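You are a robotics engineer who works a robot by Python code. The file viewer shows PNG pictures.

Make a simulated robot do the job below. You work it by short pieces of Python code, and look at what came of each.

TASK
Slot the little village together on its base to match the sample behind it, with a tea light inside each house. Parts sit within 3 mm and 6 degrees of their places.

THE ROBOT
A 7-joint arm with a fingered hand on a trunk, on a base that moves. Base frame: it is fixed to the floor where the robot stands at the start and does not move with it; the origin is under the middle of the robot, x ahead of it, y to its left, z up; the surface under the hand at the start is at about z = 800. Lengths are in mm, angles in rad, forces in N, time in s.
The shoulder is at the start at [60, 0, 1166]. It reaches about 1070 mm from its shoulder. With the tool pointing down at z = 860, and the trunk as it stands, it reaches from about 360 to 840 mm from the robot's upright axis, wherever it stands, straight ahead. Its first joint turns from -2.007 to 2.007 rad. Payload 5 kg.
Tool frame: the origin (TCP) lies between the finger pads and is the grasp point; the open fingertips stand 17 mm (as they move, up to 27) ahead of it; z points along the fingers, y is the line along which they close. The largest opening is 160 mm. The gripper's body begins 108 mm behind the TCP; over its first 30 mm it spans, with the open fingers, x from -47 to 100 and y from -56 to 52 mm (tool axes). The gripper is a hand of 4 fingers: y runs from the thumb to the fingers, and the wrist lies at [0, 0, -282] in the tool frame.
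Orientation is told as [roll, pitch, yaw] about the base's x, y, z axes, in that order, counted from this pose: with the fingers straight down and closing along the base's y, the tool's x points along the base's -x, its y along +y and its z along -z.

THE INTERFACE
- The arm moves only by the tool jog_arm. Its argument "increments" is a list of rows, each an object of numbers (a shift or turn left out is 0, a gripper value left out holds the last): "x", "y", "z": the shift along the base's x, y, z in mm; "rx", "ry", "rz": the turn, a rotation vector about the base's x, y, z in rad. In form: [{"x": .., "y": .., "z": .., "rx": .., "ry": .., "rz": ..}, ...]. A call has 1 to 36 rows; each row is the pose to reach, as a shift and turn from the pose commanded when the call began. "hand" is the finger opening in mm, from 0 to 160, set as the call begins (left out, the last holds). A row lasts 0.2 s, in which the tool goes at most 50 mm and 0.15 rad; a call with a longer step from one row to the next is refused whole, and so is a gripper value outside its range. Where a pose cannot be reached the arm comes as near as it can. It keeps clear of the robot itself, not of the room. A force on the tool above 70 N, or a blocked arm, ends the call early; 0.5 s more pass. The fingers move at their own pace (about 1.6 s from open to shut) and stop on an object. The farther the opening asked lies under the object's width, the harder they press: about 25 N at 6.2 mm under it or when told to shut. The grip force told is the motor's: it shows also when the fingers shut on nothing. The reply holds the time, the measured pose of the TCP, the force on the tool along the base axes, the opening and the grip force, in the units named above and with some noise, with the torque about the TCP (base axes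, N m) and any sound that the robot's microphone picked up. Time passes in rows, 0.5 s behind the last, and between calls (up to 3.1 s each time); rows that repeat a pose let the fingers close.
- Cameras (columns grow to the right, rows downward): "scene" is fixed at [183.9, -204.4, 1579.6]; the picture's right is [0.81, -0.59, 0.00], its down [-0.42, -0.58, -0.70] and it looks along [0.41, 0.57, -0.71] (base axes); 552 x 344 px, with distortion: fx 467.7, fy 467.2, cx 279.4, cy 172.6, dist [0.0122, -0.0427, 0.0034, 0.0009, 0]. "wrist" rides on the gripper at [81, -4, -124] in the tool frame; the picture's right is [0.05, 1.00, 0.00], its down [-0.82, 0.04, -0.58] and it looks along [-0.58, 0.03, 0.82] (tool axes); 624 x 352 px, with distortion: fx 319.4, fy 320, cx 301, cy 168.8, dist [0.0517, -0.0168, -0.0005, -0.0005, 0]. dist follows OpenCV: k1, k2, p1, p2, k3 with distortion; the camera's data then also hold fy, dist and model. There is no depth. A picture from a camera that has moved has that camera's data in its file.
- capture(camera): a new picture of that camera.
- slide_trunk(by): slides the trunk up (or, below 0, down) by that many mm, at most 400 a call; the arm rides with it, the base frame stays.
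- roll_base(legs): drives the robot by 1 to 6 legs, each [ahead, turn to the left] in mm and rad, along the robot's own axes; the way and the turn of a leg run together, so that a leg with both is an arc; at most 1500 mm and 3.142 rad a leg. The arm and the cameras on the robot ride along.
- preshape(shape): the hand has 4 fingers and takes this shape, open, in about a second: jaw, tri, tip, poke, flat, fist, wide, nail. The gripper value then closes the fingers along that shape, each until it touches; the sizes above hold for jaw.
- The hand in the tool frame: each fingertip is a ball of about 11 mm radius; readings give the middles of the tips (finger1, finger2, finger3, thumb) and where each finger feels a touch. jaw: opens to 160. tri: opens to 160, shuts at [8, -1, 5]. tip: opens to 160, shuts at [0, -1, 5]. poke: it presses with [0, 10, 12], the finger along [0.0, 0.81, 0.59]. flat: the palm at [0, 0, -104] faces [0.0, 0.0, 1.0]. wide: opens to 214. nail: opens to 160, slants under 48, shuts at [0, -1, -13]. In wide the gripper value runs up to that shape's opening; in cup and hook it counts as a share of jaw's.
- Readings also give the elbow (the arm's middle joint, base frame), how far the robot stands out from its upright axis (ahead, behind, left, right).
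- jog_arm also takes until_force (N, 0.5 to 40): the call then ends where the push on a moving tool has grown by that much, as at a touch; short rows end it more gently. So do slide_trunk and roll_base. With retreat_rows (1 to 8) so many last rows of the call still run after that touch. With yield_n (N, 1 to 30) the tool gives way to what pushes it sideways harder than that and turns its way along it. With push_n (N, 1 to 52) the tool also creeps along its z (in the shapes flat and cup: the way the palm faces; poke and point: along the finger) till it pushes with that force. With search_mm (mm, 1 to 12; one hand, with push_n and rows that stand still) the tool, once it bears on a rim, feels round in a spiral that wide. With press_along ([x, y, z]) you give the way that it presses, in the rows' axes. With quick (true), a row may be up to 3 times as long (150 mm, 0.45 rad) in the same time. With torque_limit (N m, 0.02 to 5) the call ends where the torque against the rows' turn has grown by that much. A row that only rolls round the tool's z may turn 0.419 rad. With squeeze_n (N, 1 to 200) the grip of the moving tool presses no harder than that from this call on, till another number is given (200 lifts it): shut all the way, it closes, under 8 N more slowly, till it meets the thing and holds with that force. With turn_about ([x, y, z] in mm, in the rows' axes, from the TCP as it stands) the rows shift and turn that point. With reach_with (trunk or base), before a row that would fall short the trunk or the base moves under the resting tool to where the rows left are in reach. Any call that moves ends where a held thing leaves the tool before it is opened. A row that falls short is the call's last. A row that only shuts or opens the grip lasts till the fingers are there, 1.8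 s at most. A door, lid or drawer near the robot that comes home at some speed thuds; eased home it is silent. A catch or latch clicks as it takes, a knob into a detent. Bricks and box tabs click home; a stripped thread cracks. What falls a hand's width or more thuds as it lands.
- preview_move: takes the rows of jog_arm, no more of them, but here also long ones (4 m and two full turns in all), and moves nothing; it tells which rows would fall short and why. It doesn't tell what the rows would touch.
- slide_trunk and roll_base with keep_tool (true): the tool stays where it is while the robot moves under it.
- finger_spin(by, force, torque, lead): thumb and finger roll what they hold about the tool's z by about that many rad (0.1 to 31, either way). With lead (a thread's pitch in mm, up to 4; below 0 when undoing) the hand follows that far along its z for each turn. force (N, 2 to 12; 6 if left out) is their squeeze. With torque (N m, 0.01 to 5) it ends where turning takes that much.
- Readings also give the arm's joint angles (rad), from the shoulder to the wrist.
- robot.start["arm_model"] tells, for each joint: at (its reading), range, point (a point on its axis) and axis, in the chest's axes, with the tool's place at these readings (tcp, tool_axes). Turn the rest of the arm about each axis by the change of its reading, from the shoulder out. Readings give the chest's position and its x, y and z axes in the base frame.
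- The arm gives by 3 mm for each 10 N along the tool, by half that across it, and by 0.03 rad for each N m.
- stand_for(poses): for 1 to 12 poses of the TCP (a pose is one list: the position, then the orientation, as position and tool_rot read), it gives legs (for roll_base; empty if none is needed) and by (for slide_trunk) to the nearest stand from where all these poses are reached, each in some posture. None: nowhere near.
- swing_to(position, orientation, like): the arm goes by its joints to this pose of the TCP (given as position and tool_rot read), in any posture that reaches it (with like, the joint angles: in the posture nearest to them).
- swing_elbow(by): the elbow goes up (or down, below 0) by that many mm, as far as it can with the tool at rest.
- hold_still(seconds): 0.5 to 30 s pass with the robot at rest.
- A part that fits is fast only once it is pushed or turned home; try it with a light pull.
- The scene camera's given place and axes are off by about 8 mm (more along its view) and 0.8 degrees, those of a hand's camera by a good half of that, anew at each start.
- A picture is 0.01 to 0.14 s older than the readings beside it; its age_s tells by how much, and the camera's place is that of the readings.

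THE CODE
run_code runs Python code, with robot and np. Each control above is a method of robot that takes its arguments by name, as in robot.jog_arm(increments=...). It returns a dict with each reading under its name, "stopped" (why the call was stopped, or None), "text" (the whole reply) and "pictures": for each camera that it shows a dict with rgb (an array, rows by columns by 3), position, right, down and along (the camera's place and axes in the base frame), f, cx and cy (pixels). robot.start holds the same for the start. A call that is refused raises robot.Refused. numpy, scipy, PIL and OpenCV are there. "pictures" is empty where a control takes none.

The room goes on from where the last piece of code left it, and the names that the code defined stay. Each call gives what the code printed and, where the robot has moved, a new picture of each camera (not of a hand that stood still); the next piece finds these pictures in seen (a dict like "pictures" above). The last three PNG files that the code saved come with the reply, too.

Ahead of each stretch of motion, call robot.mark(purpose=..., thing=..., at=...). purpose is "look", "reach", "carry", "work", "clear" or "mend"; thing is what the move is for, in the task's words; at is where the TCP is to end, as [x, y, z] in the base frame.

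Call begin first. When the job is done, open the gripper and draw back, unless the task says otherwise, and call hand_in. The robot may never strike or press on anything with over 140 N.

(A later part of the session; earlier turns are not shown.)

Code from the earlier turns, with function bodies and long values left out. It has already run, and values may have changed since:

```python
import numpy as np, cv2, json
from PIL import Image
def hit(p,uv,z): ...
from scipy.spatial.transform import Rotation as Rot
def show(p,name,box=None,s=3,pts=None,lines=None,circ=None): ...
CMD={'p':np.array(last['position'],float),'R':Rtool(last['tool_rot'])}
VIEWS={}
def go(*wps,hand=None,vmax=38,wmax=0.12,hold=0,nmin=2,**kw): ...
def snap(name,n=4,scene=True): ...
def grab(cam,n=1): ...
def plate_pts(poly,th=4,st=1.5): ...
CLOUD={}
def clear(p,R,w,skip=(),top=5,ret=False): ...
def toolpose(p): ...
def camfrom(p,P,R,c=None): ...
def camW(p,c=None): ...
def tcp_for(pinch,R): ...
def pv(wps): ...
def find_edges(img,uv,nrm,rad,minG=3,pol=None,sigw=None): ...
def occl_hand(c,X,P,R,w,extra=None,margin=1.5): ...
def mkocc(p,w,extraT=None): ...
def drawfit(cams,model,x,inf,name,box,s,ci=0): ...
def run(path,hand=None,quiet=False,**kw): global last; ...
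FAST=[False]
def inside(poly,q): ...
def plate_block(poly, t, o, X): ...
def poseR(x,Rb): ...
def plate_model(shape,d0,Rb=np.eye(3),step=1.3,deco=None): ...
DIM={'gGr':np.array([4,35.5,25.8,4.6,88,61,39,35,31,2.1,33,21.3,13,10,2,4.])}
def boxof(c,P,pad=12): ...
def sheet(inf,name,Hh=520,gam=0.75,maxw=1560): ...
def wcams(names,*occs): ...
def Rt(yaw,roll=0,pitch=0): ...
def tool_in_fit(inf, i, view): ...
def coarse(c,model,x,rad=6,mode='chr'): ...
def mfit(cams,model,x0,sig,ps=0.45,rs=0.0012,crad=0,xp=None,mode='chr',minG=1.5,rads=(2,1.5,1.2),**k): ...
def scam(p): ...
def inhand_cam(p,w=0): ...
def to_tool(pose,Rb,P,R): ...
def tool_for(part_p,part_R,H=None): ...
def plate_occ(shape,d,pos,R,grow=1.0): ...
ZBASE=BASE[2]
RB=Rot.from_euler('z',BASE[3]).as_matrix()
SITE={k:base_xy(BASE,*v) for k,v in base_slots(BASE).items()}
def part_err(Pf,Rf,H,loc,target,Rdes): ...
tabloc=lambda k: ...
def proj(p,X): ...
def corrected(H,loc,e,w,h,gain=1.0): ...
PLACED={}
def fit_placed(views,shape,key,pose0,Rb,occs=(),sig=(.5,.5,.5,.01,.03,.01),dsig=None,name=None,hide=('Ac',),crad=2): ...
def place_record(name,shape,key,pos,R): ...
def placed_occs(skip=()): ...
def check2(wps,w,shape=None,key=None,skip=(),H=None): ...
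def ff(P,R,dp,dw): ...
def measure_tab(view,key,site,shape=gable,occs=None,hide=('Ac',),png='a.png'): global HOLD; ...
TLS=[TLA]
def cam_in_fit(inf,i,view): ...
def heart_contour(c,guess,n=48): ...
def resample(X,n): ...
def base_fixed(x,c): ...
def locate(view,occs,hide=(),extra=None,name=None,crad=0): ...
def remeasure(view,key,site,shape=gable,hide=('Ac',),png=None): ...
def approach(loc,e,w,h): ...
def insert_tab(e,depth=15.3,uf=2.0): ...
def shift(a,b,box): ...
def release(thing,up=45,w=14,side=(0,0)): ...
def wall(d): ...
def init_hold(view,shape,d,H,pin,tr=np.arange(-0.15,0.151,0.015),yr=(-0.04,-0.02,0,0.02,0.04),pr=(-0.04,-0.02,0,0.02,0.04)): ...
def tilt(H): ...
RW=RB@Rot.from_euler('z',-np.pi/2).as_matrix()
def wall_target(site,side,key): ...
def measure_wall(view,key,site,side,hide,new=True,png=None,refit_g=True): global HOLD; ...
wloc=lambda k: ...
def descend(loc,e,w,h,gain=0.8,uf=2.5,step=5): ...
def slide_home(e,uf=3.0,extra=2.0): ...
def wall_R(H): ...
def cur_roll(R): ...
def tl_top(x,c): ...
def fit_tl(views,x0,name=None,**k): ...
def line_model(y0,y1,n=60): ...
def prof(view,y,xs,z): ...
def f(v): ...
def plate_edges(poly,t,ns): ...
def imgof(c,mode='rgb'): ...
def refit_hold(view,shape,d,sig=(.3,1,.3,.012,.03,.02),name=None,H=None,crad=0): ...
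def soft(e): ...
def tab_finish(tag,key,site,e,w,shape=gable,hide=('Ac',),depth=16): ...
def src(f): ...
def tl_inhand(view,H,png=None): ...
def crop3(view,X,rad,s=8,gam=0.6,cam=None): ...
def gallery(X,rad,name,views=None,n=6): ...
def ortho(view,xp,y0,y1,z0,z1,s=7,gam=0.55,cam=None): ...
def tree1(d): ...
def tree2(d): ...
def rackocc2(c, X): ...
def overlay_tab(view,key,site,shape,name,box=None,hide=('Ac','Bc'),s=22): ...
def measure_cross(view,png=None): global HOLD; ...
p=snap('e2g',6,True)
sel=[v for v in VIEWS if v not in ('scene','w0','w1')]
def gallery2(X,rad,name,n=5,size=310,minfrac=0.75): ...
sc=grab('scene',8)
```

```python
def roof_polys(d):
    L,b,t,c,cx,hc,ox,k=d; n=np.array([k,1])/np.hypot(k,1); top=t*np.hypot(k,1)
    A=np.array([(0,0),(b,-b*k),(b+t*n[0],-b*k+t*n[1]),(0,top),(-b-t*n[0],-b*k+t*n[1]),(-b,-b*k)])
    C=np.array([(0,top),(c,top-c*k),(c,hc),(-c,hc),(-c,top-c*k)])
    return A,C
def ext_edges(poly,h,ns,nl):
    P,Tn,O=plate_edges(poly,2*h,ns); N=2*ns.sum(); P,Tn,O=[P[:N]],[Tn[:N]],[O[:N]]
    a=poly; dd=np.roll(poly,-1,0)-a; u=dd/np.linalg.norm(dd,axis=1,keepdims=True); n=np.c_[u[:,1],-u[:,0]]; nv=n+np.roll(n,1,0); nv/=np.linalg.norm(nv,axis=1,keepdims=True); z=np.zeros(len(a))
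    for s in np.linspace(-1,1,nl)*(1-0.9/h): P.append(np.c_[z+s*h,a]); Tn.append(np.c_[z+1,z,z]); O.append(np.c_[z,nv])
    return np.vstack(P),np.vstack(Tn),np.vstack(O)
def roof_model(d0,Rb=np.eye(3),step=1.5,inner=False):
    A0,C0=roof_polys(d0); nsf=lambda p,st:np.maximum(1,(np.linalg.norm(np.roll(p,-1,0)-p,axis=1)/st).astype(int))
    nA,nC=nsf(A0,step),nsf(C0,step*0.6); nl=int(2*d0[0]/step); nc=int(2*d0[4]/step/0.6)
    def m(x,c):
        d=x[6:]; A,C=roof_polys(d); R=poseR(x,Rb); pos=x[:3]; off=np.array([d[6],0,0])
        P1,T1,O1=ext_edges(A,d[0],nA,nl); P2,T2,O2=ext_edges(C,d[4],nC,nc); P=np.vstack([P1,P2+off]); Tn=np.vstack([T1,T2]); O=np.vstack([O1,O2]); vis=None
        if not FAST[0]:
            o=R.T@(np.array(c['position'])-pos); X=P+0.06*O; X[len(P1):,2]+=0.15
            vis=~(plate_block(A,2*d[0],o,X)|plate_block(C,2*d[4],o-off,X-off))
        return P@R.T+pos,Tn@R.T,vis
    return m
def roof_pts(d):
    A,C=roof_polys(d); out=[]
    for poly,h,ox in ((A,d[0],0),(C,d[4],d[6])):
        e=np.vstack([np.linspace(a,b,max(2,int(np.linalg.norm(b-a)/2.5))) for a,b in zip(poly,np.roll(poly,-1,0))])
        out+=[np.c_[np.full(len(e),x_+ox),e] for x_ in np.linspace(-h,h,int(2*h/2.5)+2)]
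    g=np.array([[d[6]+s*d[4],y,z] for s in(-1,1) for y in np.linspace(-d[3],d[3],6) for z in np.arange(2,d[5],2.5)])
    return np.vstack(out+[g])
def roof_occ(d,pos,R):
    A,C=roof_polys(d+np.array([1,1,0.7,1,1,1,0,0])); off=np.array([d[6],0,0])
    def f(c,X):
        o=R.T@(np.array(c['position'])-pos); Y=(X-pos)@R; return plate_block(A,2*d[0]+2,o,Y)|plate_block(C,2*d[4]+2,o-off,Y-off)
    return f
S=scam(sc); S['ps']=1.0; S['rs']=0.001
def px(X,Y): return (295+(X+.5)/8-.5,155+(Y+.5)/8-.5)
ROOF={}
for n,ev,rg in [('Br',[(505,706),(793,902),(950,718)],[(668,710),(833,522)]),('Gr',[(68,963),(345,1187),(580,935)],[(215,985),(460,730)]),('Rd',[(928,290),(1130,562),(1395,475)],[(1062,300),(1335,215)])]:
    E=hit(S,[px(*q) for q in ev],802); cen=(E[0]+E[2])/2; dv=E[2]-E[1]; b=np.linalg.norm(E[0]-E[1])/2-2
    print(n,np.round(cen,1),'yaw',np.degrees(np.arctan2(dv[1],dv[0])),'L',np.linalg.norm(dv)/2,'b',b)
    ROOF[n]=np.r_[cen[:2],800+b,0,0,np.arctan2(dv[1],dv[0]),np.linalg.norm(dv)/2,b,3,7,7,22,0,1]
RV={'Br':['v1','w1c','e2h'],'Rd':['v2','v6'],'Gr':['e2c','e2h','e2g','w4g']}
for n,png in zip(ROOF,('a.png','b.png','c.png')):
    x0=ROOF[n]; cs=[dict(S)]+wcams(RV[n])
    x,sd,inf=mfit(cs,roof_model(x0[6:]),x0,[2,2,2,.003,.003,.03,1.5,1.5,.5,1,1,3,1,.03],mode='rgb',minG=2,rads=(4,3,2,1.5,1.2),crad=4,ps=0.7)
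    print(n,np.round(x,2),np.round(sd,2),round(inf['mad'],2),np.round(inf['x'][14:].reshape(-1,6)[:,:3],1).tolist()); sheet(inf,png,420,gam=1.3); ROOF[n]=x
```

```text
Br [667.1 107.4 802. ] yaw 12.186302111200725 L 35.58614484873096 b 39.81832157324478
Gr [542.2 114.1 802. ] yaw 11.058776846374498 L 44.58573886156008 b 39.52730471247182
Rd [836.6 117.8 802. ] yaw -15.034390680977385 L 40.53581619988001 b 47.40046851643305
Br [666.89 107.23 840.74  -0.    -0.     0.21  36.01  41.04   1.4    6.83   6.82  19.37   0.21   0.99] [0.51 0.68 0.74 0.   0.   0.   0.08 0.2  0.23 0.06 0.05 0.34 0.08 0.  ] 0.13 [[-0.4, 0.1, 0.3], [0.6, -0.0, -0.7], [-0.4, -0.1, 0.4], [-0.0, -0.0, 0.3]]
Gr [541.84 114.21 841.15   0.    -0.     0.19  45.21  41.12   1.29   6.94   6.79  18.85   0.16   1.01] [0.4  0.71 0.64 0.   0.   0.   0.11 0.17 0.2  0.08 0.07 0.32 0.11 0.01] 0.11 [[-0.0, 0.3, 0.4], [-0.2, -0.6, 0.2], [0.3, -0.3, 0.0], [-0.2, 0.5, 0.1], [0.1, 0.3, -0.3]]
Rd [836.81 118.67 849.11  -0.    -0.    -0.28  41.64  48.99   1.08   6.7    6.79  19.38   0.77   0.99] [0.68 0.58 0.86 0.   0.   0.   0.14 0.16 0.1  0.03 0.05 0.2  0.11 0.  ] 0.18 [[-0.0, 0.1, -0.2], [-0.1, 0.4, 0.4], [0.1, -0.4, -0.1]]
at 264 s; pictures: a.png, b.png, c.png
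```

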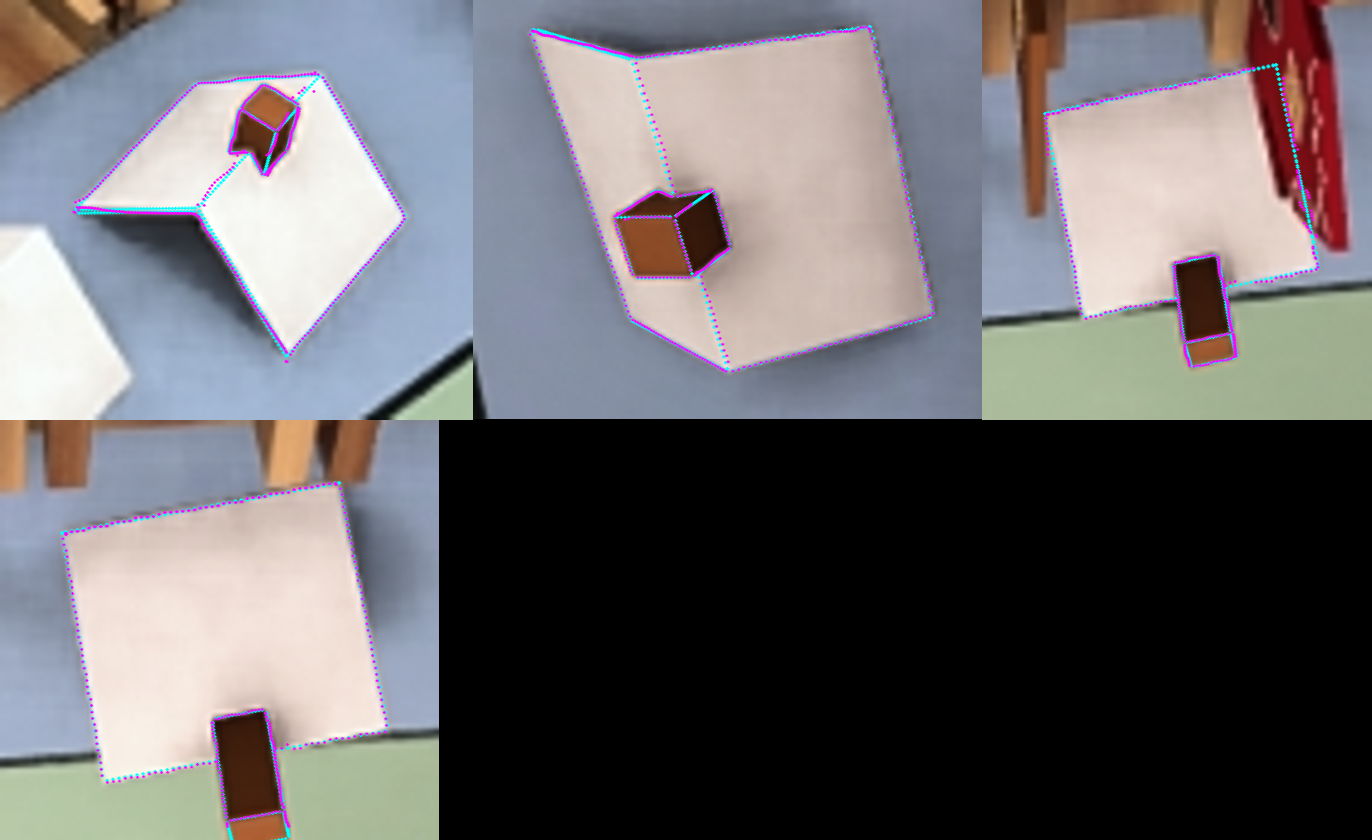

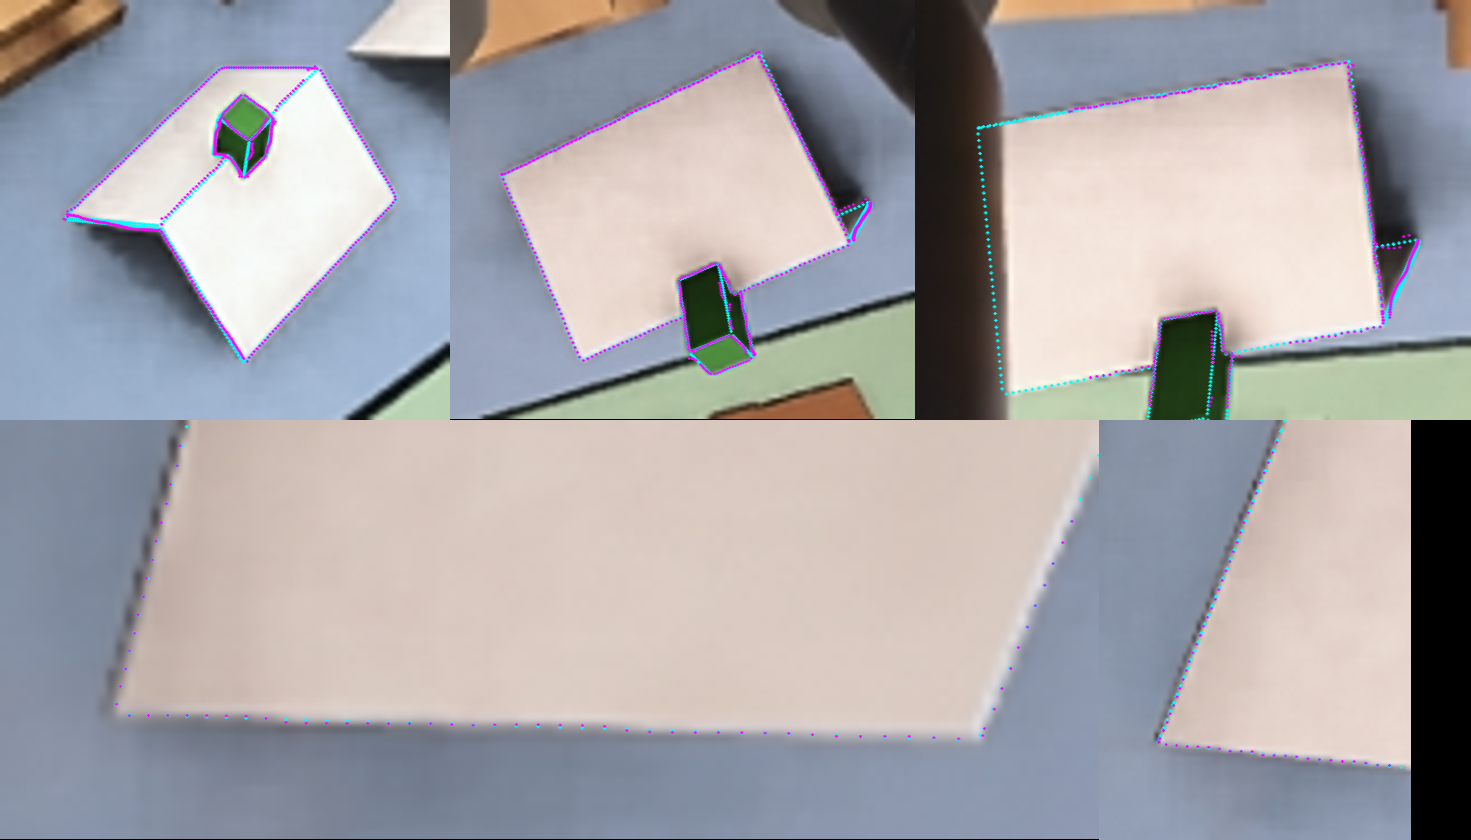

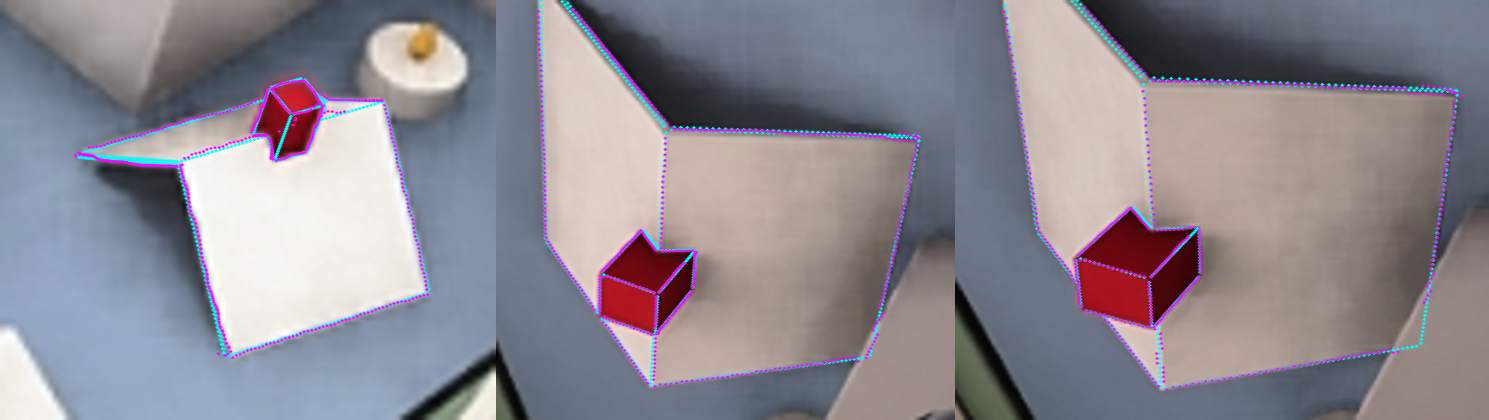

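```python
RD_={'Br':np.array([36,39.8,2.3,6.9,6.9,20.6,0,1]),'Gr':np.array([45.1,39.8,2.3,6.9,6.9,20.6,0,1]),'Rd':np.array([41.1,48.1,2.3,6.9,6.9,20.6,0,1])}
CLOUD.pop('roofR',None)
for n in ROOF:
    x=ROOF[n]; x[2]=800+RD_[n][1]; x[6:]=RD_[n]; CLOUD['roof'+n]=roof_pts(RD_[n])@poseR(x,np.eye(3)).T+x[:3]
pl=CLOUD['placard']
for z in (800,850,900,950,1000,1049):
    k=np.abs(pl[:,2]-z)<4
    if k.any(): print(z,pl[k].min(0),pl[k].max(0))
show(sc,'a.png',(330,0,552,300),4,pts=proj(S,pl[pl[:,1]>5][::6]),lines=[proj(S,[[840.5,178,800],[840.5,178,929],[983,178,929],[983,178,800],[840.5,178,800]]),proj(S,[[849,190,929],[849,190,956],[975,190,956]])])
x=ROOF['Rd']; PIN=x[:3]+[0,0,12]; res_=[]
for ro in range(-20,13,4):
    for pit in range(-40,11,5):
        R=Rt(-180+np.degrees(x[5]),ro,pit); P=tcp_for(PIN,R); res_.append((min(clear(P,R,w_,skip=('roofRd',),ret=True) for w_ in (11,24)),ro,pit))
res_.sort(reverse=True)
for d_,ro,pit in res_[:8]:
    R=Rt(-180+np.degrees(x[5]),ro,pit); print(d_,ro,pit,clear(tcp_for(PIN,R),R,24,top=4))
PIN=x[:3]+[0,0,18]
for pit in (0,-4,-8):
    R=Rt(-270+np.degrees(x[5]),2,pit); print('along',pit,clear(tcp_for(PIN,R),R,24,top=4))
```

```text
800 [ 804. -300.  800.] [997.    14.   803.16]
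850 [ 839.32 -300.    847.47] [997.   14.  853.8]
900 [ 876.99 -300.    898.1 ] [997.    14.   901.27]
950 [ 914.66 -300.    948.73] [997.   14.  951.9]
1000 [ 949.97 -300.    996.2 ] [ 997.     14.   1002.53]
1049 [ 987.65 -300.   1046.84] [ 997.   14. 1050.]
6.2 -4 -40 [(4.3, 'roofRd', 'tipF'), (6.2, 'ped', 'thumb'), (16.9, 'placard', 'idleC'), (24.3, 'smpbase', 'thumb')]
3.7 -8 -40 [(4.0, 'roofRd', 'tipF'), (9.0, 'ped', 'thumb'), (10.8, 'placard', 'idleC'), (21.3, 'table', 'idleC')]
3.6 0 -40 [(3.6, 'ped', 'thumb'), (4.3, 'roofRd', 'tipF'), (22.8, 'placard', 'idleC'), (24.0, 'smpbase', 'thumb')]
3.6 -4 -35 [(3.6, 'ped', 'thumb'), (4.3, 'roofRd', 'tipF'), (14.4, 'placard', 'idleC'), (19.8, 'smpbase', 'thumb')]
1.6 -8 -35 [(4.0, 'roofRd', 'tipF'), (6.5, 'ped', 'thumb'), (8.5, 'placard', 'idleC'), (21.1, 'smpbase', 'thumb')]
1.3 4 -40 [(1.3, 'ped', 'thumb'), (4.4, 'roofRd', 'tipF'), (24.7, 'smpbase', 'thumb'), (28.6, 'placard', 'idleC')]
1.1 0 -35 [(1.1, 'ped', 'thumb'), (4.3, 'roofRd', 'tipF'), (19.4, 'smpbase', 'thumb'), (20.2, 'placard', 'idleC')]
0.5 -4 -30 [(0.5, 'ped', 'thumb'), (4.3, 'roofRd', 'tipF'), (11.9, 'placard', 'idleC'), (15.4, 'smpbase', 'thumb')]
along 0 [(-0.3, 'roofRd', 'tipT'), (29.2, 'smp', 'body'), (30.0, 'roofBr', 'idleC'), (34.3, 'gGrB', 'idleC')]
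along -4 [(-0.2, 'roofRd', 'tipT'), (19.6, 'smp', 'body'), (29.4, 'smpbase', 'body'), (31.9, 'roofBr', 'idleC')]
along -8 [(0.0, 'roofRd', 'tipT'), (3.9, 'smp', 'body'), (21.7, 'smpbase', 'body'), (32.8, 'gGrB', 'idleC')]
at 264 s; pictures: a.png
```

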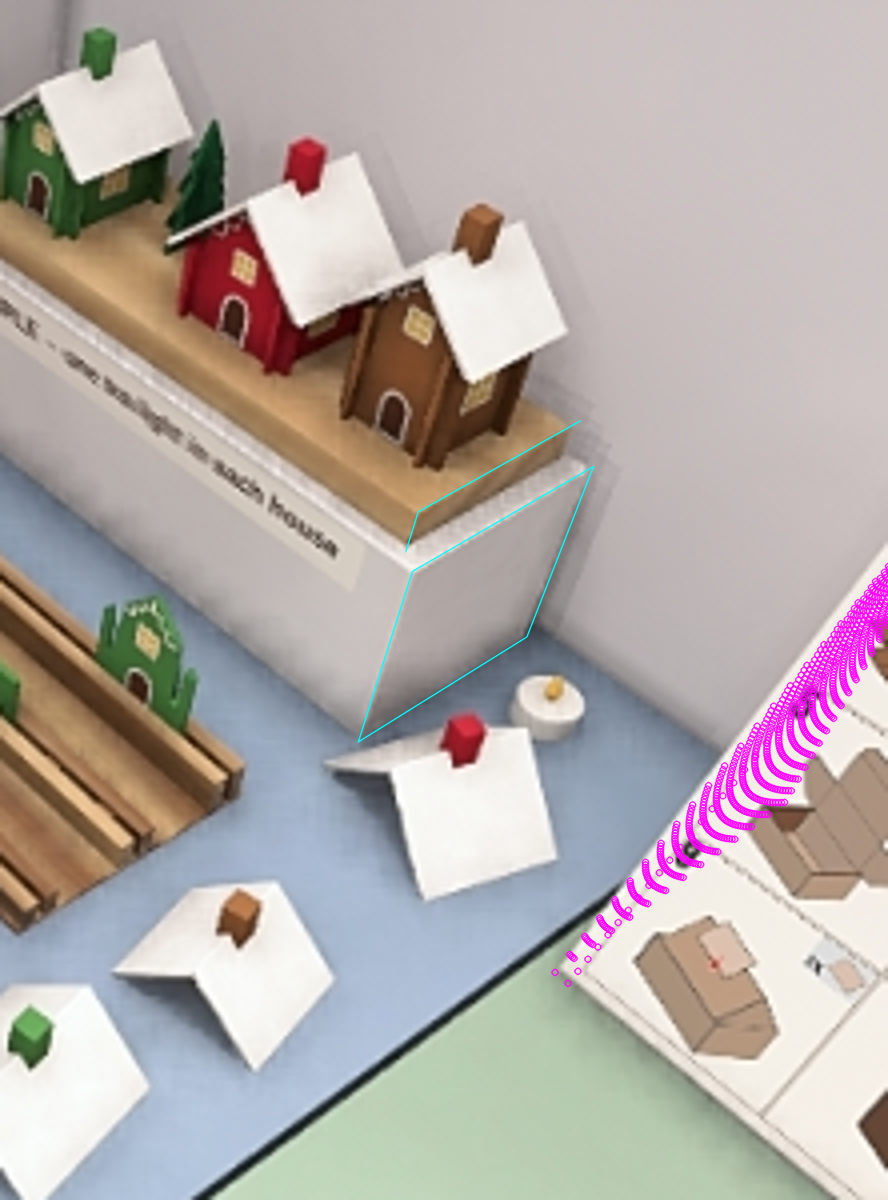

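```python
x=ROOF['Br']; R=Rt(-180+np.degrees(x[5]),3); PIN=x[:3]+[0,0,12.5]
print(clear(tcp_for(PIN,R),R,26,top=4))
wps=[((520,290,955),Rt(-178,4)),((640,140,935),R),(tcp_for(PIN+[0,0,50],R),R),(tcp_for(PIN+[0,0,34],R),R)]
m=check2(wps,26); pv(wps+[(tcp_for(PIN,R),R)])
def fit_roof(views,n,x0=None,sig=(1.5,1.5,.4,.002,.002,.02),dsig=None,png='a.png',scene=None,Hh=600,crad=4,occs=()):
    x0=ROOF[n] if x0 is None else x0; cs=wcams(views,*occs)+([dict(scene)] if scene is not None else [])
    x,sd,inf=mfit(cs,roof_model(x0[6:]),x0,np.r_[sig,np.zeros(8) if dsig is None else dsig],mode='rgb',minG=2,rads=(3,2,1.5,1.2),crad=crad)
    print(n,np.round(x,2),'yaw',round(np.degrees(x[5]),2),np.round(sd[:3],2),inf['n'],round(inf['mad'],2),np.round(inf['x'][14:].reshape(-1,6)[:,:3],1).tolist())
    if png: sheet(inf,png,Hh,gam=1.2)
    return (x,)+tool_in_fit(inf,0,views[0])
if m>5:
    robot.mark(purpose='reach',thing='roof with the brown chimney',at=tcp_for(PIN,R).tolist())
    r=go(*wps,hand=26)
    p=snap('r1h',6,True)
    x,Pf,Rf=fit_roof(['r1h','v1','e2h'],'Br',dsig=[.3,.5,.5,.2,.2,.7,0,0]); print(CMD['p']-Pf,1e3*Rot.from_matrix(Rf@CMD['R'].T).as_rotvec())
```

```text
[(5.4, 'roofBr', 'tipF'), (36.8, 'table', 'tipT'), (47.7, 'rail2', 'tipT'), (53.9, 'table2', 'idleC')]
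clear: [('roofBr', (19.0, 'tipT', [667, 107, 891])), ('T2', (26.8, 'tipT', [470, 338, 943])), ('T1', (44.1, 'tipT', [470, 338, 943])), ('B1', (50.4, 'tipT', [470, 338, 943])), ('rail2', (65.9, 'tipT', [667, 107, 891]))]
every row is in reach
fingertips at the last pose, as now bent (base frame): [[721.0, -7.0, 878.0], [669.0, 93.0, 852.0], [662.0, -18.0, 877.0], [663.0, 124.0, 852.0]]
t 267.1 pos [666.2, 108.4, 891.1] F [0.2, -0.1, -0.3] T [0.01, -0.01, 0.02] w 27.2 g 0.1 | err [-0.6  0.9 -0.2] [-3.  6. -5.] q [-0.37  0.74 -0.58  1.8   0.27  0.86  0.68]
Br [666.42 108.11 839.84  -0.    -0.     0.21  35.74  39.61   2.98   6.9    6.76  21.36   0.     1.  ] yaw 12.04 [0.33 0.39 0.32] 1340 0.16 [[-0.6, -0.1, 0.0], [0.4, 0.0, 0.0], [0.2, 0.2, 0.0]]
[ 1.22 -0.88  0.21] [-3.3   5.26 -4.72]
at 267 s; pictures: scene, wrist, a.png
```

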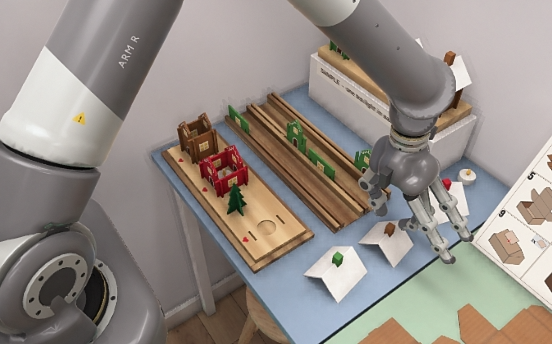

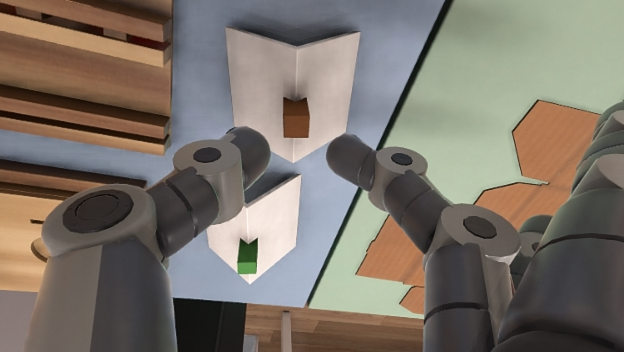

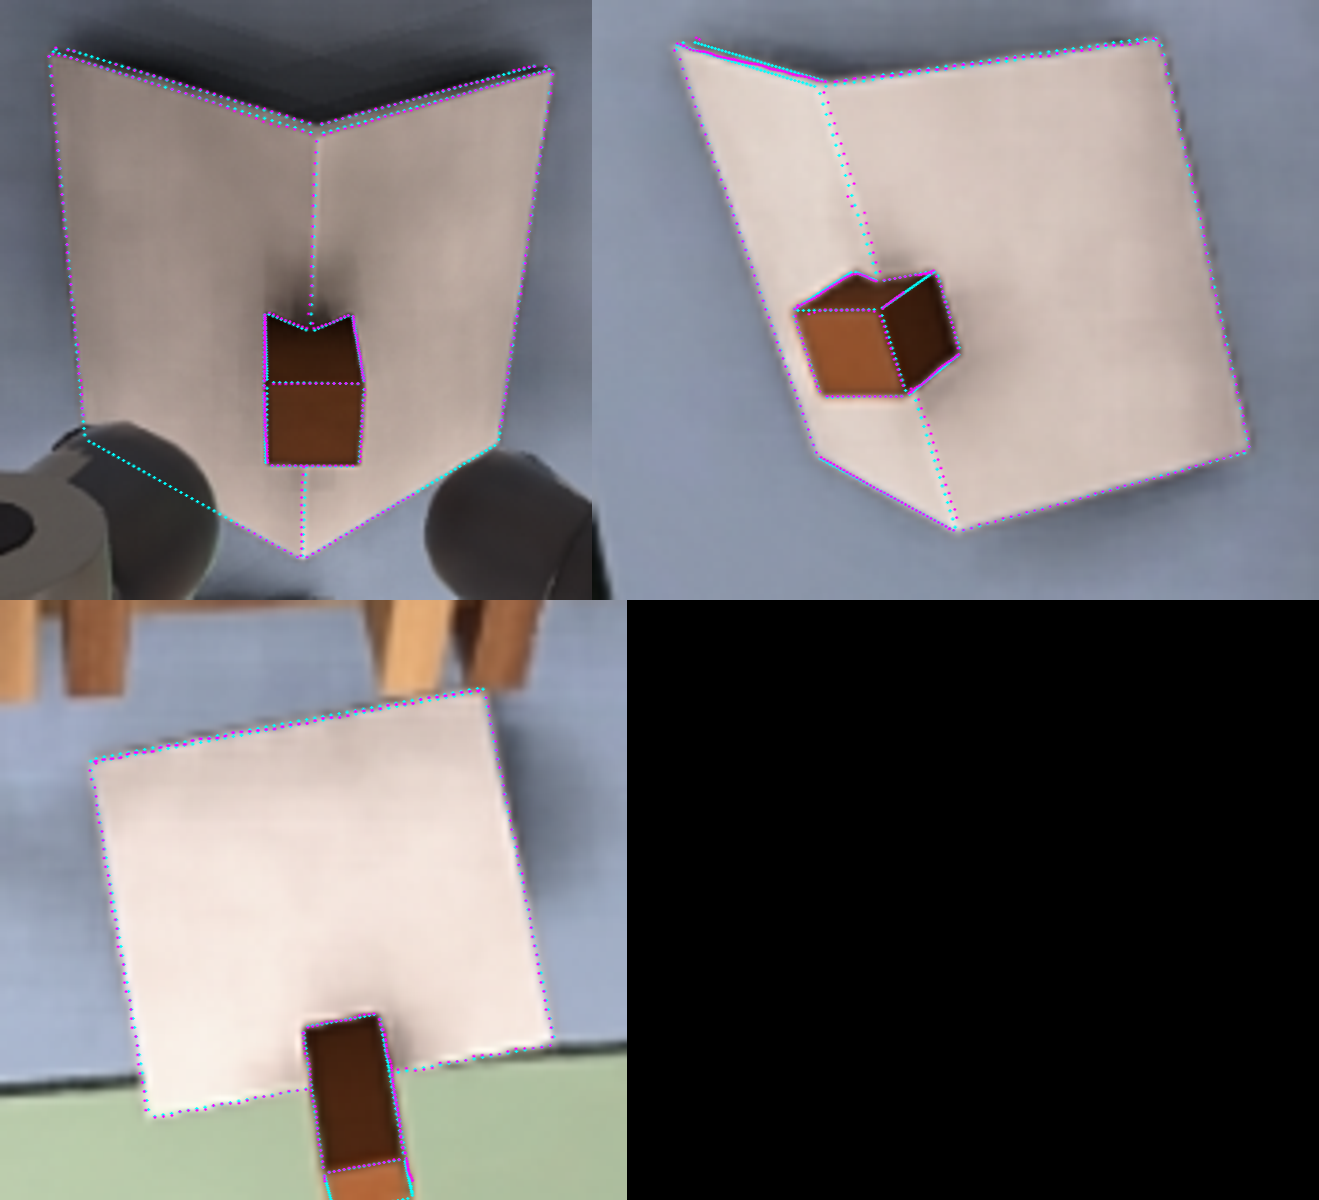

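```python
RD_={'Br':np.array([35.9,39.6,3,6.9,6.85,21.4,0,1]),'Gr':np.array([45.0,39.6,3,6.9,6.85,21.4,0,1]),'Rd':np.array([41.0,47.9,3,6.9,6.85,21.4,0,1])}
for n in ROOF: ROOF[n][6:]=RD_[n]; ROOF[n][2]=800.2+RD_[n][1]
ROOF['Br'][:6]=x[:6]
def roof_hold(view,n,H,sig=(.7,.7,.7,.04,.04,.03),png=None,rads=(4,3,2,1.5,1.2),crad=0):
    d=RD_[n]; x,sd,inf=mfit([inhand_cam(VIEWS[view],12)],roof_model(d,H['R']),np.r_[H['p'],0,0,0,d],np.r_[sig,np.zeros(8)],mode='rgb',minG=2,rads=rads,crad=crad)
    print('roof in hand dp',np.round(x[:3]-H['p'],2),'drot',np.round(1e3*x[3:6]),'sd',np.round(sd[:3],2),inf['n'],round(inf['mad'],2))
    if png: sheet(inf,png,700,gam=1.1)
    return {'p':x[:3].copy(),'R':poseR(x,H['R'])}
PIN=x[:3]+[0,0,13]; R=CMD['R']; off=CMD['p']-Pf; off[2]=0.3
r=go((tcp_for(PIN,R)+off,R),vmax=20)
snap('r1a',4,False); x,Pf,Rf=fit_roof(['r1a'],'Br',x0=ROOF['Br'],sig=(.5,.5,.2,.002,.002,.004),png=None)
p0,Rh=to_tool(x,np.eye(3),Pf,Rf); HOLD={'p':p0,'R':Rh}; q=p0+Rh@[0,0,13]; print('pinch in tool',q)
if abs(q[0])<2.5 and abs(q[1])<3:
    r=go((CMD['p'],None),hand=0,squeeze_n=12,nmin=2); print(r['fingertips']); CLOUD.pop('roofBr')
    robot.mark(purpose='carry',thing='roof with the brown chimney',at=[489,537,944])
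    P=CMD['p'].copy(); r=go((P+[0,0,25],None),(P+[-8,8,85],None),vmax=22)
    snap('r1c',6,True); HOLD=roof_hold('r1c','Br',HOLD,png='a.png')
```

```text
t 268.3 pos [666.7, 108.2, 857.9] F [0.6, 0.4, 0.1] T [0.0, 0.03, -0.01] w 27.2 g 0.0 | err [-0.9  0.7 -0.2] [-4.  4. -4.] q [-0.34  0.8  -0.55  1.8   0.32  0.79  0.68]
Br [665.86 108.13 839.74  -0.    -0.     0.21  35.9   39.6    3.     6.9    6.85  21.4    0.     1.  ] yaw 11.99 [0.35 0.35 0.18] 455 0.16 [[-0.4, 0.0, -0.5]]
pinch in tool [-0.37  0.23  5.94]
t 270.2 pos [666.6, 108.1, 857.9] F [0.0, 0.2, -0.2] T [-0.04, 0.03, -0.04] w 11.3 g 12.5 | err [-1.   0.6 -0.2] [-4.  4. -4.] q [-0.34  0.8  -0.55  1.8   0.32  0.79  0.68]
   > mean force: [-0.01, 0.23, 0.21]
   > touch: [-, [0.1, 7.6, 5.1], -, [0.9, -5.7, 4.1]]
[[29.9, 107.1, -1.0], [-0.3, 16.0, 6.2], [-30.4, 105.3, -0.6], [0.3, -16.1, 3.8]]
t 271.9 pos [658.9, 115.6, 943.4] F [-0.1, -0.4, 0.0] T [0.0, -0.01, -0.02] w 11.2 g 12.2 | err [-0.7  0.1  0.3] [-3.  2. -4.] q [-0.43  0.64 -0.63  1.82  0.18  0.95  0.71]
   > touch: [-, [0.0, 8.4, 4.8], -, [-0.5, -5.8, 4.0]]
roof in hand dp [ 0.11  0.43 -0.4 ] drot [ 5. -0.  1.] sd [0.06 0.04 0.1 ] 393 0.18
at 272 s; pictures: scene, wrist, a.png
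```

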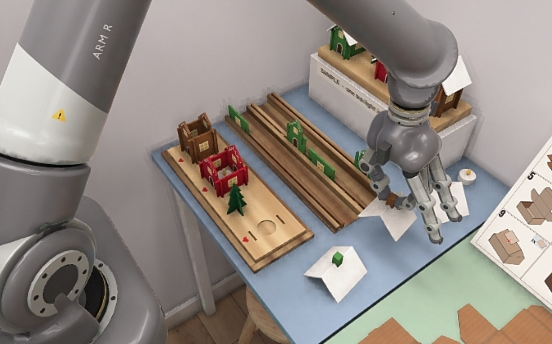

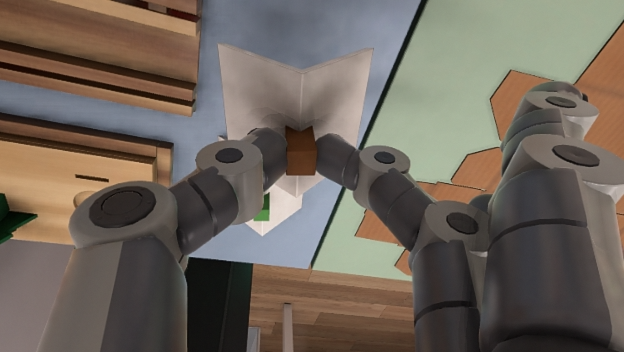

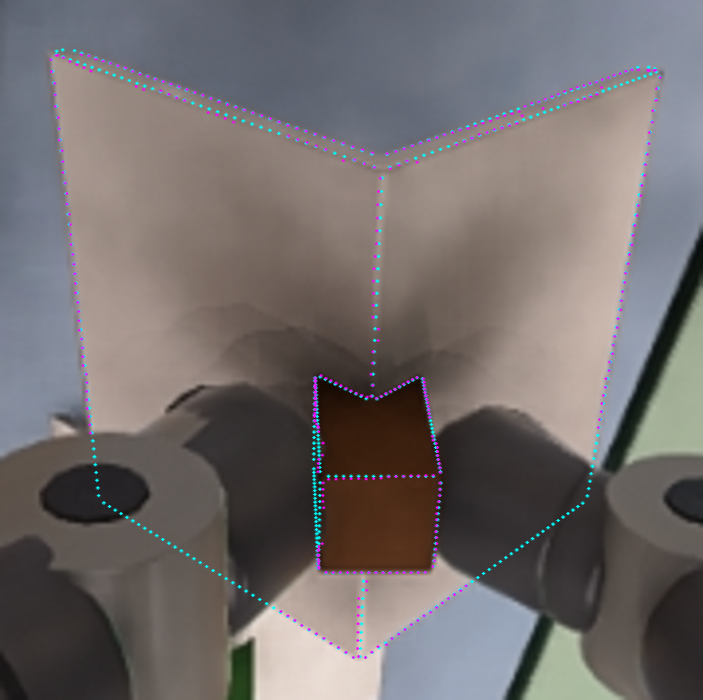

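```python
def roof_target(site): return np.r_[(SITE[site+'1'][:2]+SITE[site+'2'][:2])/2,ZBASE-0.6+DIM[PLACED[site+'1'][1]][4]]
def roof_R(H,Rtool_): return RB if (Rtool_@H['R'])[0,0]>0 else RB@Rot.from_euler('z',np.pi).as_matrix()
ROOFP={}
def all_occs(): return TLS+placed_occs()+[roof_occ(RD_[n],p,R) for n,(p,R) in ROOFP.items()]
def measure_roof(view,n,site,hide,png=None,new=True):
    global HOLD
    if new: snap(view,6,True)
    HOLD=roof_hold(view,n,HOLD,sig=(.4,.4,.4,.02,.02,.02),rads=(3,2,1.5,1.2))
    P,R=toolpose(VIEWS[view]); ho=roof_occ(RD_[n],P+R@HOLD['p'],R@HOLD['R'])
    Pf,Rf,inf=locate(view,all_occs()+[ho],hide,name=png); print('base fit',inf['n'],round(inf['mad'],2),np.round(inf['x'][-6:-3],2))
    return part_err(Pf,Rf,HOLD,[0,0,0],roof_target(site),roof_R(HOLD,Rf))
tgt=roof_target('A'); print(tgt)
P,R=tool_for(tgt+[0,0,10],roof_R(HOLD,Rt(-180))); P,R=ff(P,R,(0.5,-0.6,0.5),(0,3,-5)); print(P,cur_roll(R))
wps=[((590,270,985),Rt(-174,3)),((505,470,1004),R),(P+[1,-3,42],R),(P+[0,0,15],R),(P,R)]
m=check2(wps,11,roof_pts(RD_['Br'])[::2]); pv(wps)
if m>4:
    r=go(*wps,vmax=32)
    e,w=measure_roof('r1d','Br','A',('Ac','Bc'),'a.png')
```

```text
[488.92 537.02 925.89]
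[489.71 537.46 954.89] 3.3367666033644037
clear: [('part:A2', (7.3, [490, 537, 955])), ('part:A1', (7.4, [490, 537, 955])), ('part:Aw+', (11.9, [490, 537, 955])), ('part:Aw-', (12.6, [490, 537, 955])), ('wallL', (16.6, 'thumb', [490, 537, 971]))]
every row is in reach
fingertips at the last pose, as now bent (base frame): [[519.0, 435.0, 959.0], [489.0, 522.0, 950.0], [459.0, 436.0, 959.0], [489.0, 554.0, 950.0]]
t 276.0 pos [489.2, 538.1, 955.3] F [-0.1, 0.5, -0.1] T [-0.01, 0.01, 0.02] w 11.2 g 11.9 | err [-0.5  0.6  0.4] [-3.  3. -2.] q [-1.33  0.63 -0.67  1.82  0.15  1.05  1.75]
   > touch: [-, [0.4, 7.8, 5.5], -, [-0.1, -5.8, 3.7]]
roof in hand dp [ 0.36 -0.09 -0.36] drot [-1.  2. -1.] sd [0.06 0.04 0.12] 399 0.23
base fit 29 0.12 [-0.34 -0.64  0.11]
error of the mating point [ 0.09  0.7  10.59] rot mrad [-2.2  1.1  3.3] | cmd-tool [ 0.8  -1.21  0.27]
at 276 s; pictures: scene, wrist, a.png
```

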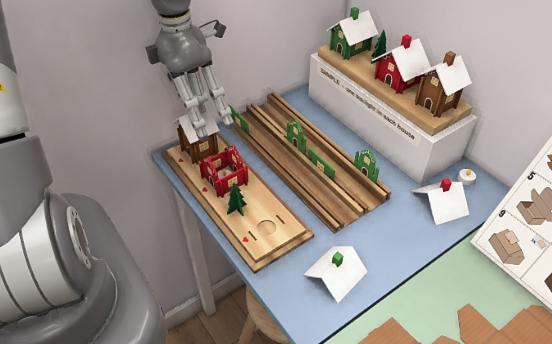

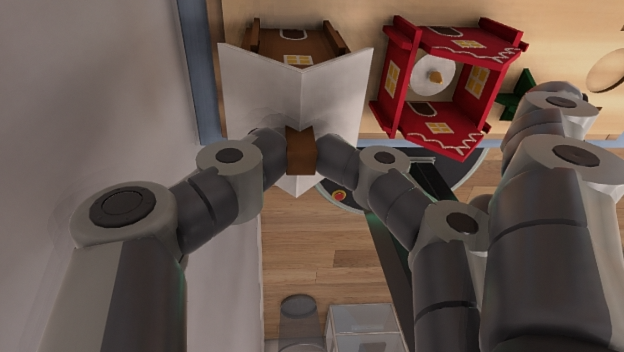

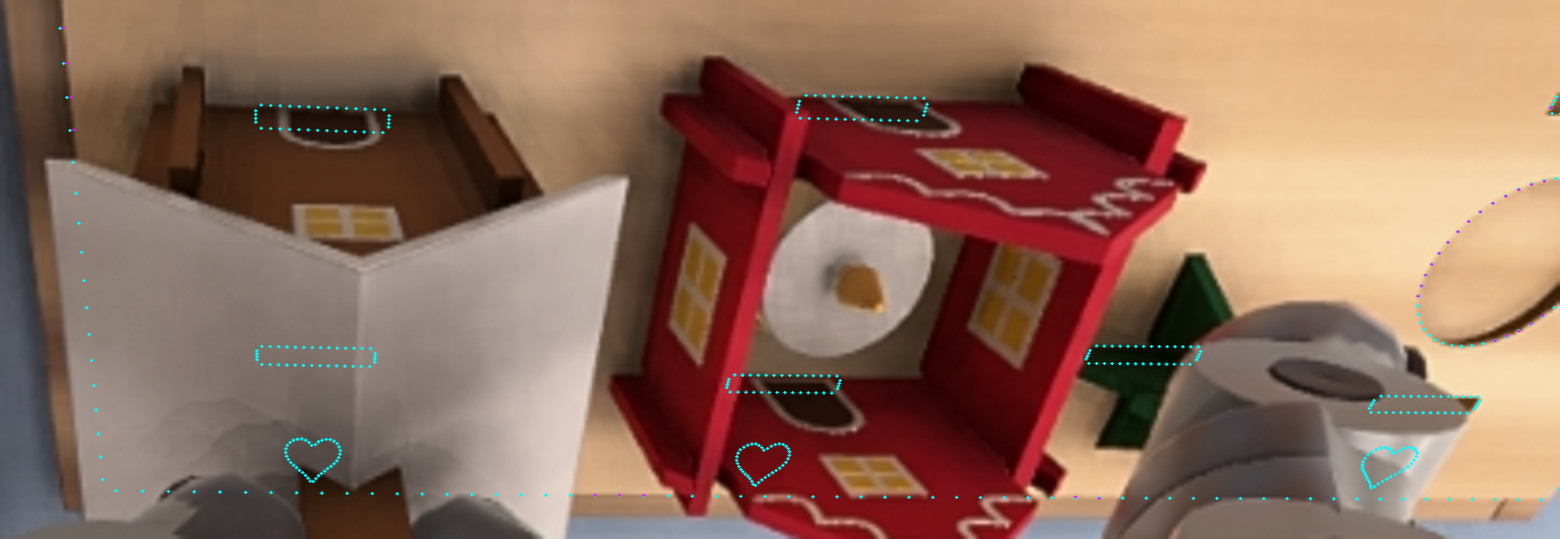

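```python
def locate2(view,extra_occ=(),hide=('Ac','Bc'),png=None,names=None):
    p=VIEWS[view]; P,R=toolpose(p); c=camW(p); names=names or list(PLACED)
    Ps,Ts,Vs=[],[],[]; rocc=[roof_occ(RD_[n],q,Rq) for n,(q,Rq) in ROOFP.items()]+list(extra_occ)+TLS+[mkocc(p,p['rd']['width'])]
    FAST[0]=False
    for n in names:
        s,k,q,Rq=PLACED[n]; d=DIM[k]; a,b,v=plate_model(s,d,Rq,step=2.0)(np.r_[q,0,0,0,d],c)
        oo=[plate_occ(s2,DIM[k2],q2,R2,grow=0.4) for m_,(s2,k2,q2,R2) in PLACED.items() if m_!=n]
        v=v&(a[:,2]>ZBASE-0.5)&~np.any([f(c,a) for f in oo+rocc],0); Ps.append(a[v]);Ts.append(b[v])
    a,b,v,_=base_fixed(np.zeros(3),dict(c,hide=list(hide))); v=v&~np.any([f(c,a) for f in placed_occs()+rocc],0); Ps.append(a[v]);Ts.append(b[v])
    Ps=np.vstack(Ps);Ts=np.vstack(Ts)
    x,sd,inf=mfit([c],lambda x,c:(Ps,Ts,np.ones(len(Ps),bool)),np.zeros(3),np.zeros(3),mode='rgb',minG=2.5,rads=(2.5,1.5,1.2),ps=0.5,rs=0.0012)
    if png: sheet(inf,png,800,gam=0.8)
    print('village fit',inf['n'],round(inf['mad'],2),np.round(inf['x'][-6:-3],2))
    return tool_in_fit(inf,0,view)
def measure_roof(view,n,site,hide,png=None,new=True):
    global HOLD
    if new: snap(view,6,True)
    HOLD=roof_hold(view,n,HOLD,sig=(.4,.4,.4,.02,.02,.02),rads=(3,2,1.5,1.2))
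    P,R=toolpose(VIEWS[view]); ho=roof_occ(RD_[n],P+R@HOLD['p'],R@HOLD['R'])
    Pf,Rf=locate2(view,[ho],hide,png)
    return part_err(Pf,Rf,HOLD,[0,0,0],roof_target(site),roof_R(HOLD,Rf))
e,w=measure_roof('r1d','Br','A',('Ac','Bc'),'a.png',new=False)
```

```text
roof in hand dp [ 0.04 -0.   -0.09] drot [-0. -0.  0.] sd [0.06 0.04 0.12] 400 0.25
village fit 887 0.35 [-0.52 -1.2   1.24]
error of the mating point [0.28 1.22 9.57] rot mrad [-3.4  0.7  2.2] | cmd-tool [ 0.64 -1.73  1.38]
at 276 s; pictures: a.png
```

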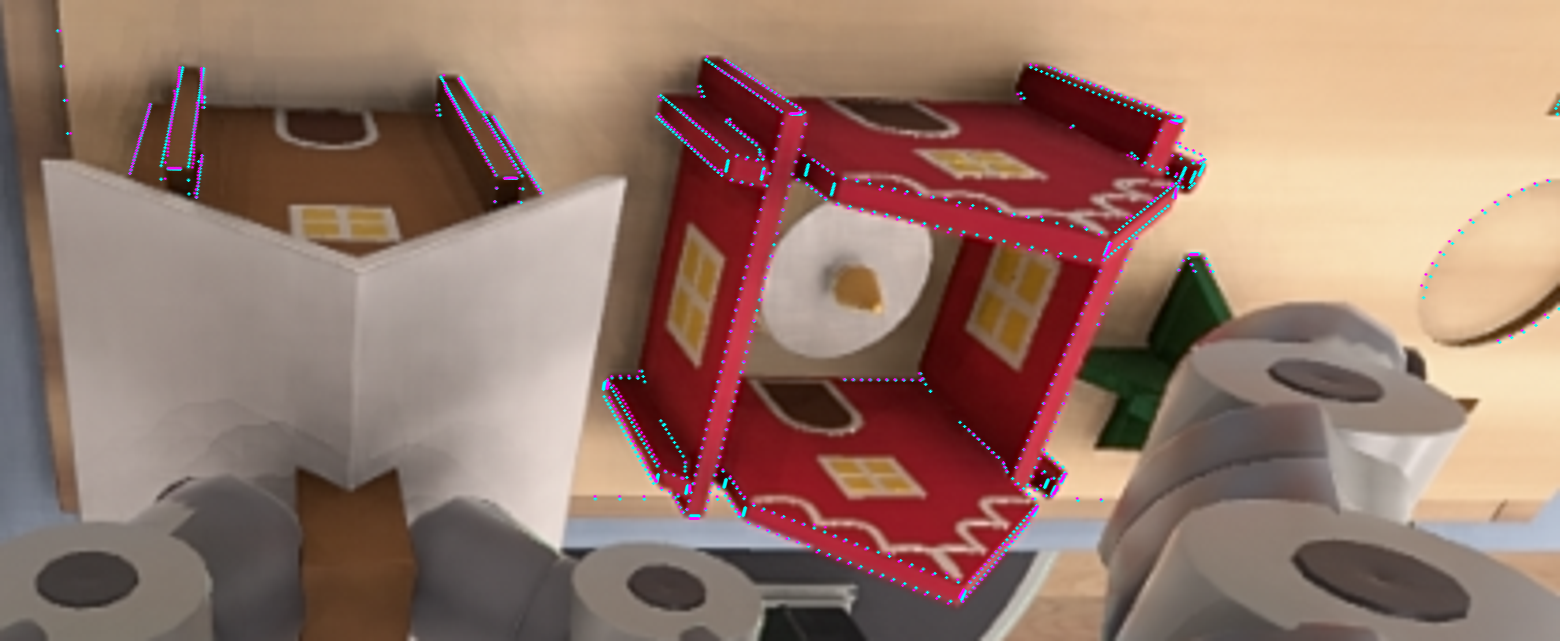

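```python
P=CMD['p'].copy(); R=CMD['R']; d=np.array([-0.1,-0.75,0])
r=run([(P+d*min(1,z/4)+[0,0,-z],R) for z in (2.5,5,7,8.5,9.5,10.5,11.5,12.5)],until_force=2.2); print('down',P[2]-CMD['p'][2])
e,w=measure_roof('r1f','Br','A',('Ac','Bc'))
```

```text
t 277.8 pos [489.2, 537.7, 945.7] F [0.2, -0.9, 1.4] T [0.0, 0.0, -0.03] w 11.2 g 12.3 | err [-0.4  1.   0. ] [ 1.  2. -1.] q [-1.32  0.64 -0.66  1.83  0.17  1.02  1.75]
   > touch: [-, [-0.8, 7.9, 5.4], -, [0.3, -5.8, 4.5]]
   > stopped in row 7: the force on the tool changed by as much as was asked; the commanded pose now lies on the row's line, as far along as the tool got
down 9.185559480208894
roof in hand dp [ 0.03  0.16 -0.19] drot [-2. -3.  0.] sd [0.06 0.04 0.11] 399 0.21
village fit 875 0.36 [-0.92 -0.81  1.46]
error of the mating point [0.13 0.2  0.09] rot mrad [-2.2 -1.6  4.7] | cmd-tool [ 0.71 -1.55  1.87]
at 278 s; pictures: scene, wrist
```

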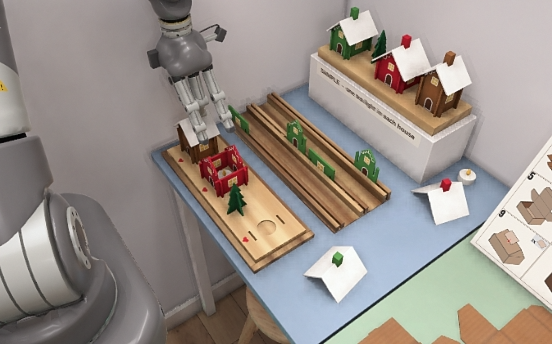

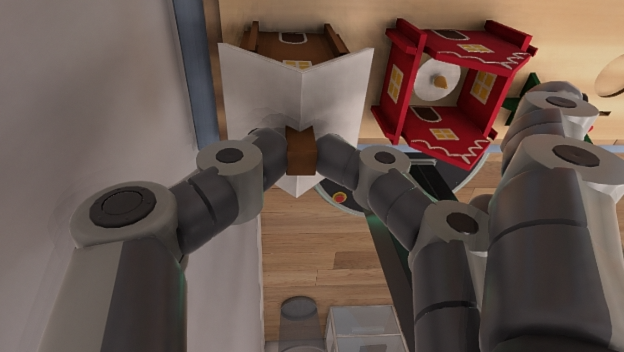

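```python
def check_roof(view,n,site,hide=('Ac','Bc'),png='a.png'):
    tgt=roof_target(site); ROOFP[n]=(tgt,RB); CLOUD['roof'+site]=roof_pts(RD_[n])@RB.T+tgt
    Pf,Rf=locate2(view,hide=hide); c=camfrom(VIEWS[view],Pf,Rf); w_=VIEWS[view]['rd']['width']; c['occ']=lambda c,X:occl_hand(c,X,Pf,Rf,w_); c['ps']=0.1; c['rs']=2e-4
    x,sd,inf=mfit([c],roof_model(RD_[n],RB),np.r_[tgt,0,0,0,RD_[n]],np.r_[2,2,2,.05,.05,.05,np.zeros(8)],mode='rgb',minG=2,rads=(3,2,1.5,1.2))
    print('roof off its place',np.round(x[:3]-tgt,2),'deg',np.round(np.degrees(x[3:6]),2),inf['n'],round(inf['mad'],2))
    if png: sheet(inf,png,600,gam=1)
r=release('roof with the brown chimney',40,24)
snap('r1g',6,True); check_roof('r1g','Br','A')
```

```text
t 280.2 pos [489.6, 537.3, 985.4] F [0.7, 0.6, 0.4] T [0.0, -0.01, 0.02] w 25.5 g 0.0 | err [-0.   0.6 -0.3] [ 1.  2. -1.] q [-1.35  0.58 -0.7   1.81  0.09  1.11  1.76]
village fit 1187 0.33 [-0.82 -1.45  1.33]
roof off its place [0.53 0.53 0.71] deg [-0.36  0.13  0.18] 435 0.2
at 280 s; pictures: scene, wrist, a.png
```

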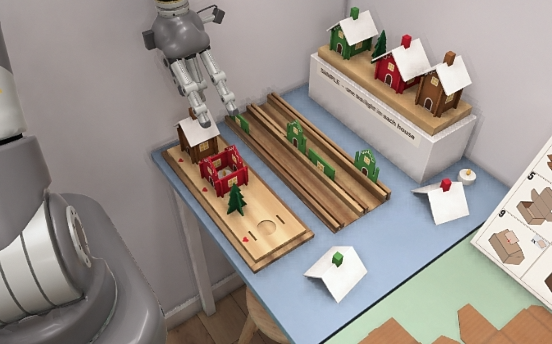

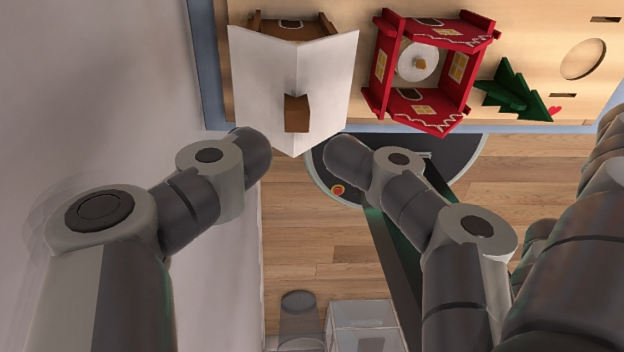

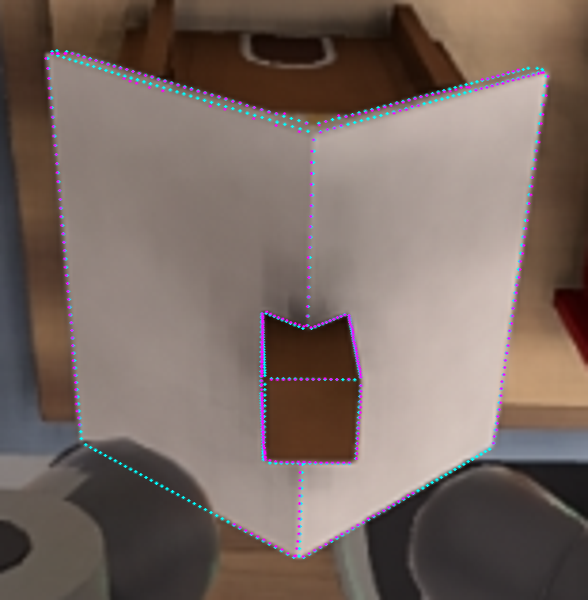

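```python
ims=[show(VIEWS[k],None,(0,0,312,352),2.5) for k in ['v1','v2']]
Image.fromarray(np.hstack(ims)).save('a.png')
show(sc,'b.png',(420,100,552,290),6)
print([k for k in VIEWS if VIEWS[k].get('rd') and (lambda c:((np.array([900,14,900])-c['position'])@c['along']>30) and 0<proj(c,[[900,14,900]])[0,0]<624 and 0<proj(c,[[900,14,900]])[0,1]<352)(camW(VIEWS[k]))])
```

```text
['w0', 'w1', 'v1']
at 280 s; pictures: a.png, b.png
```

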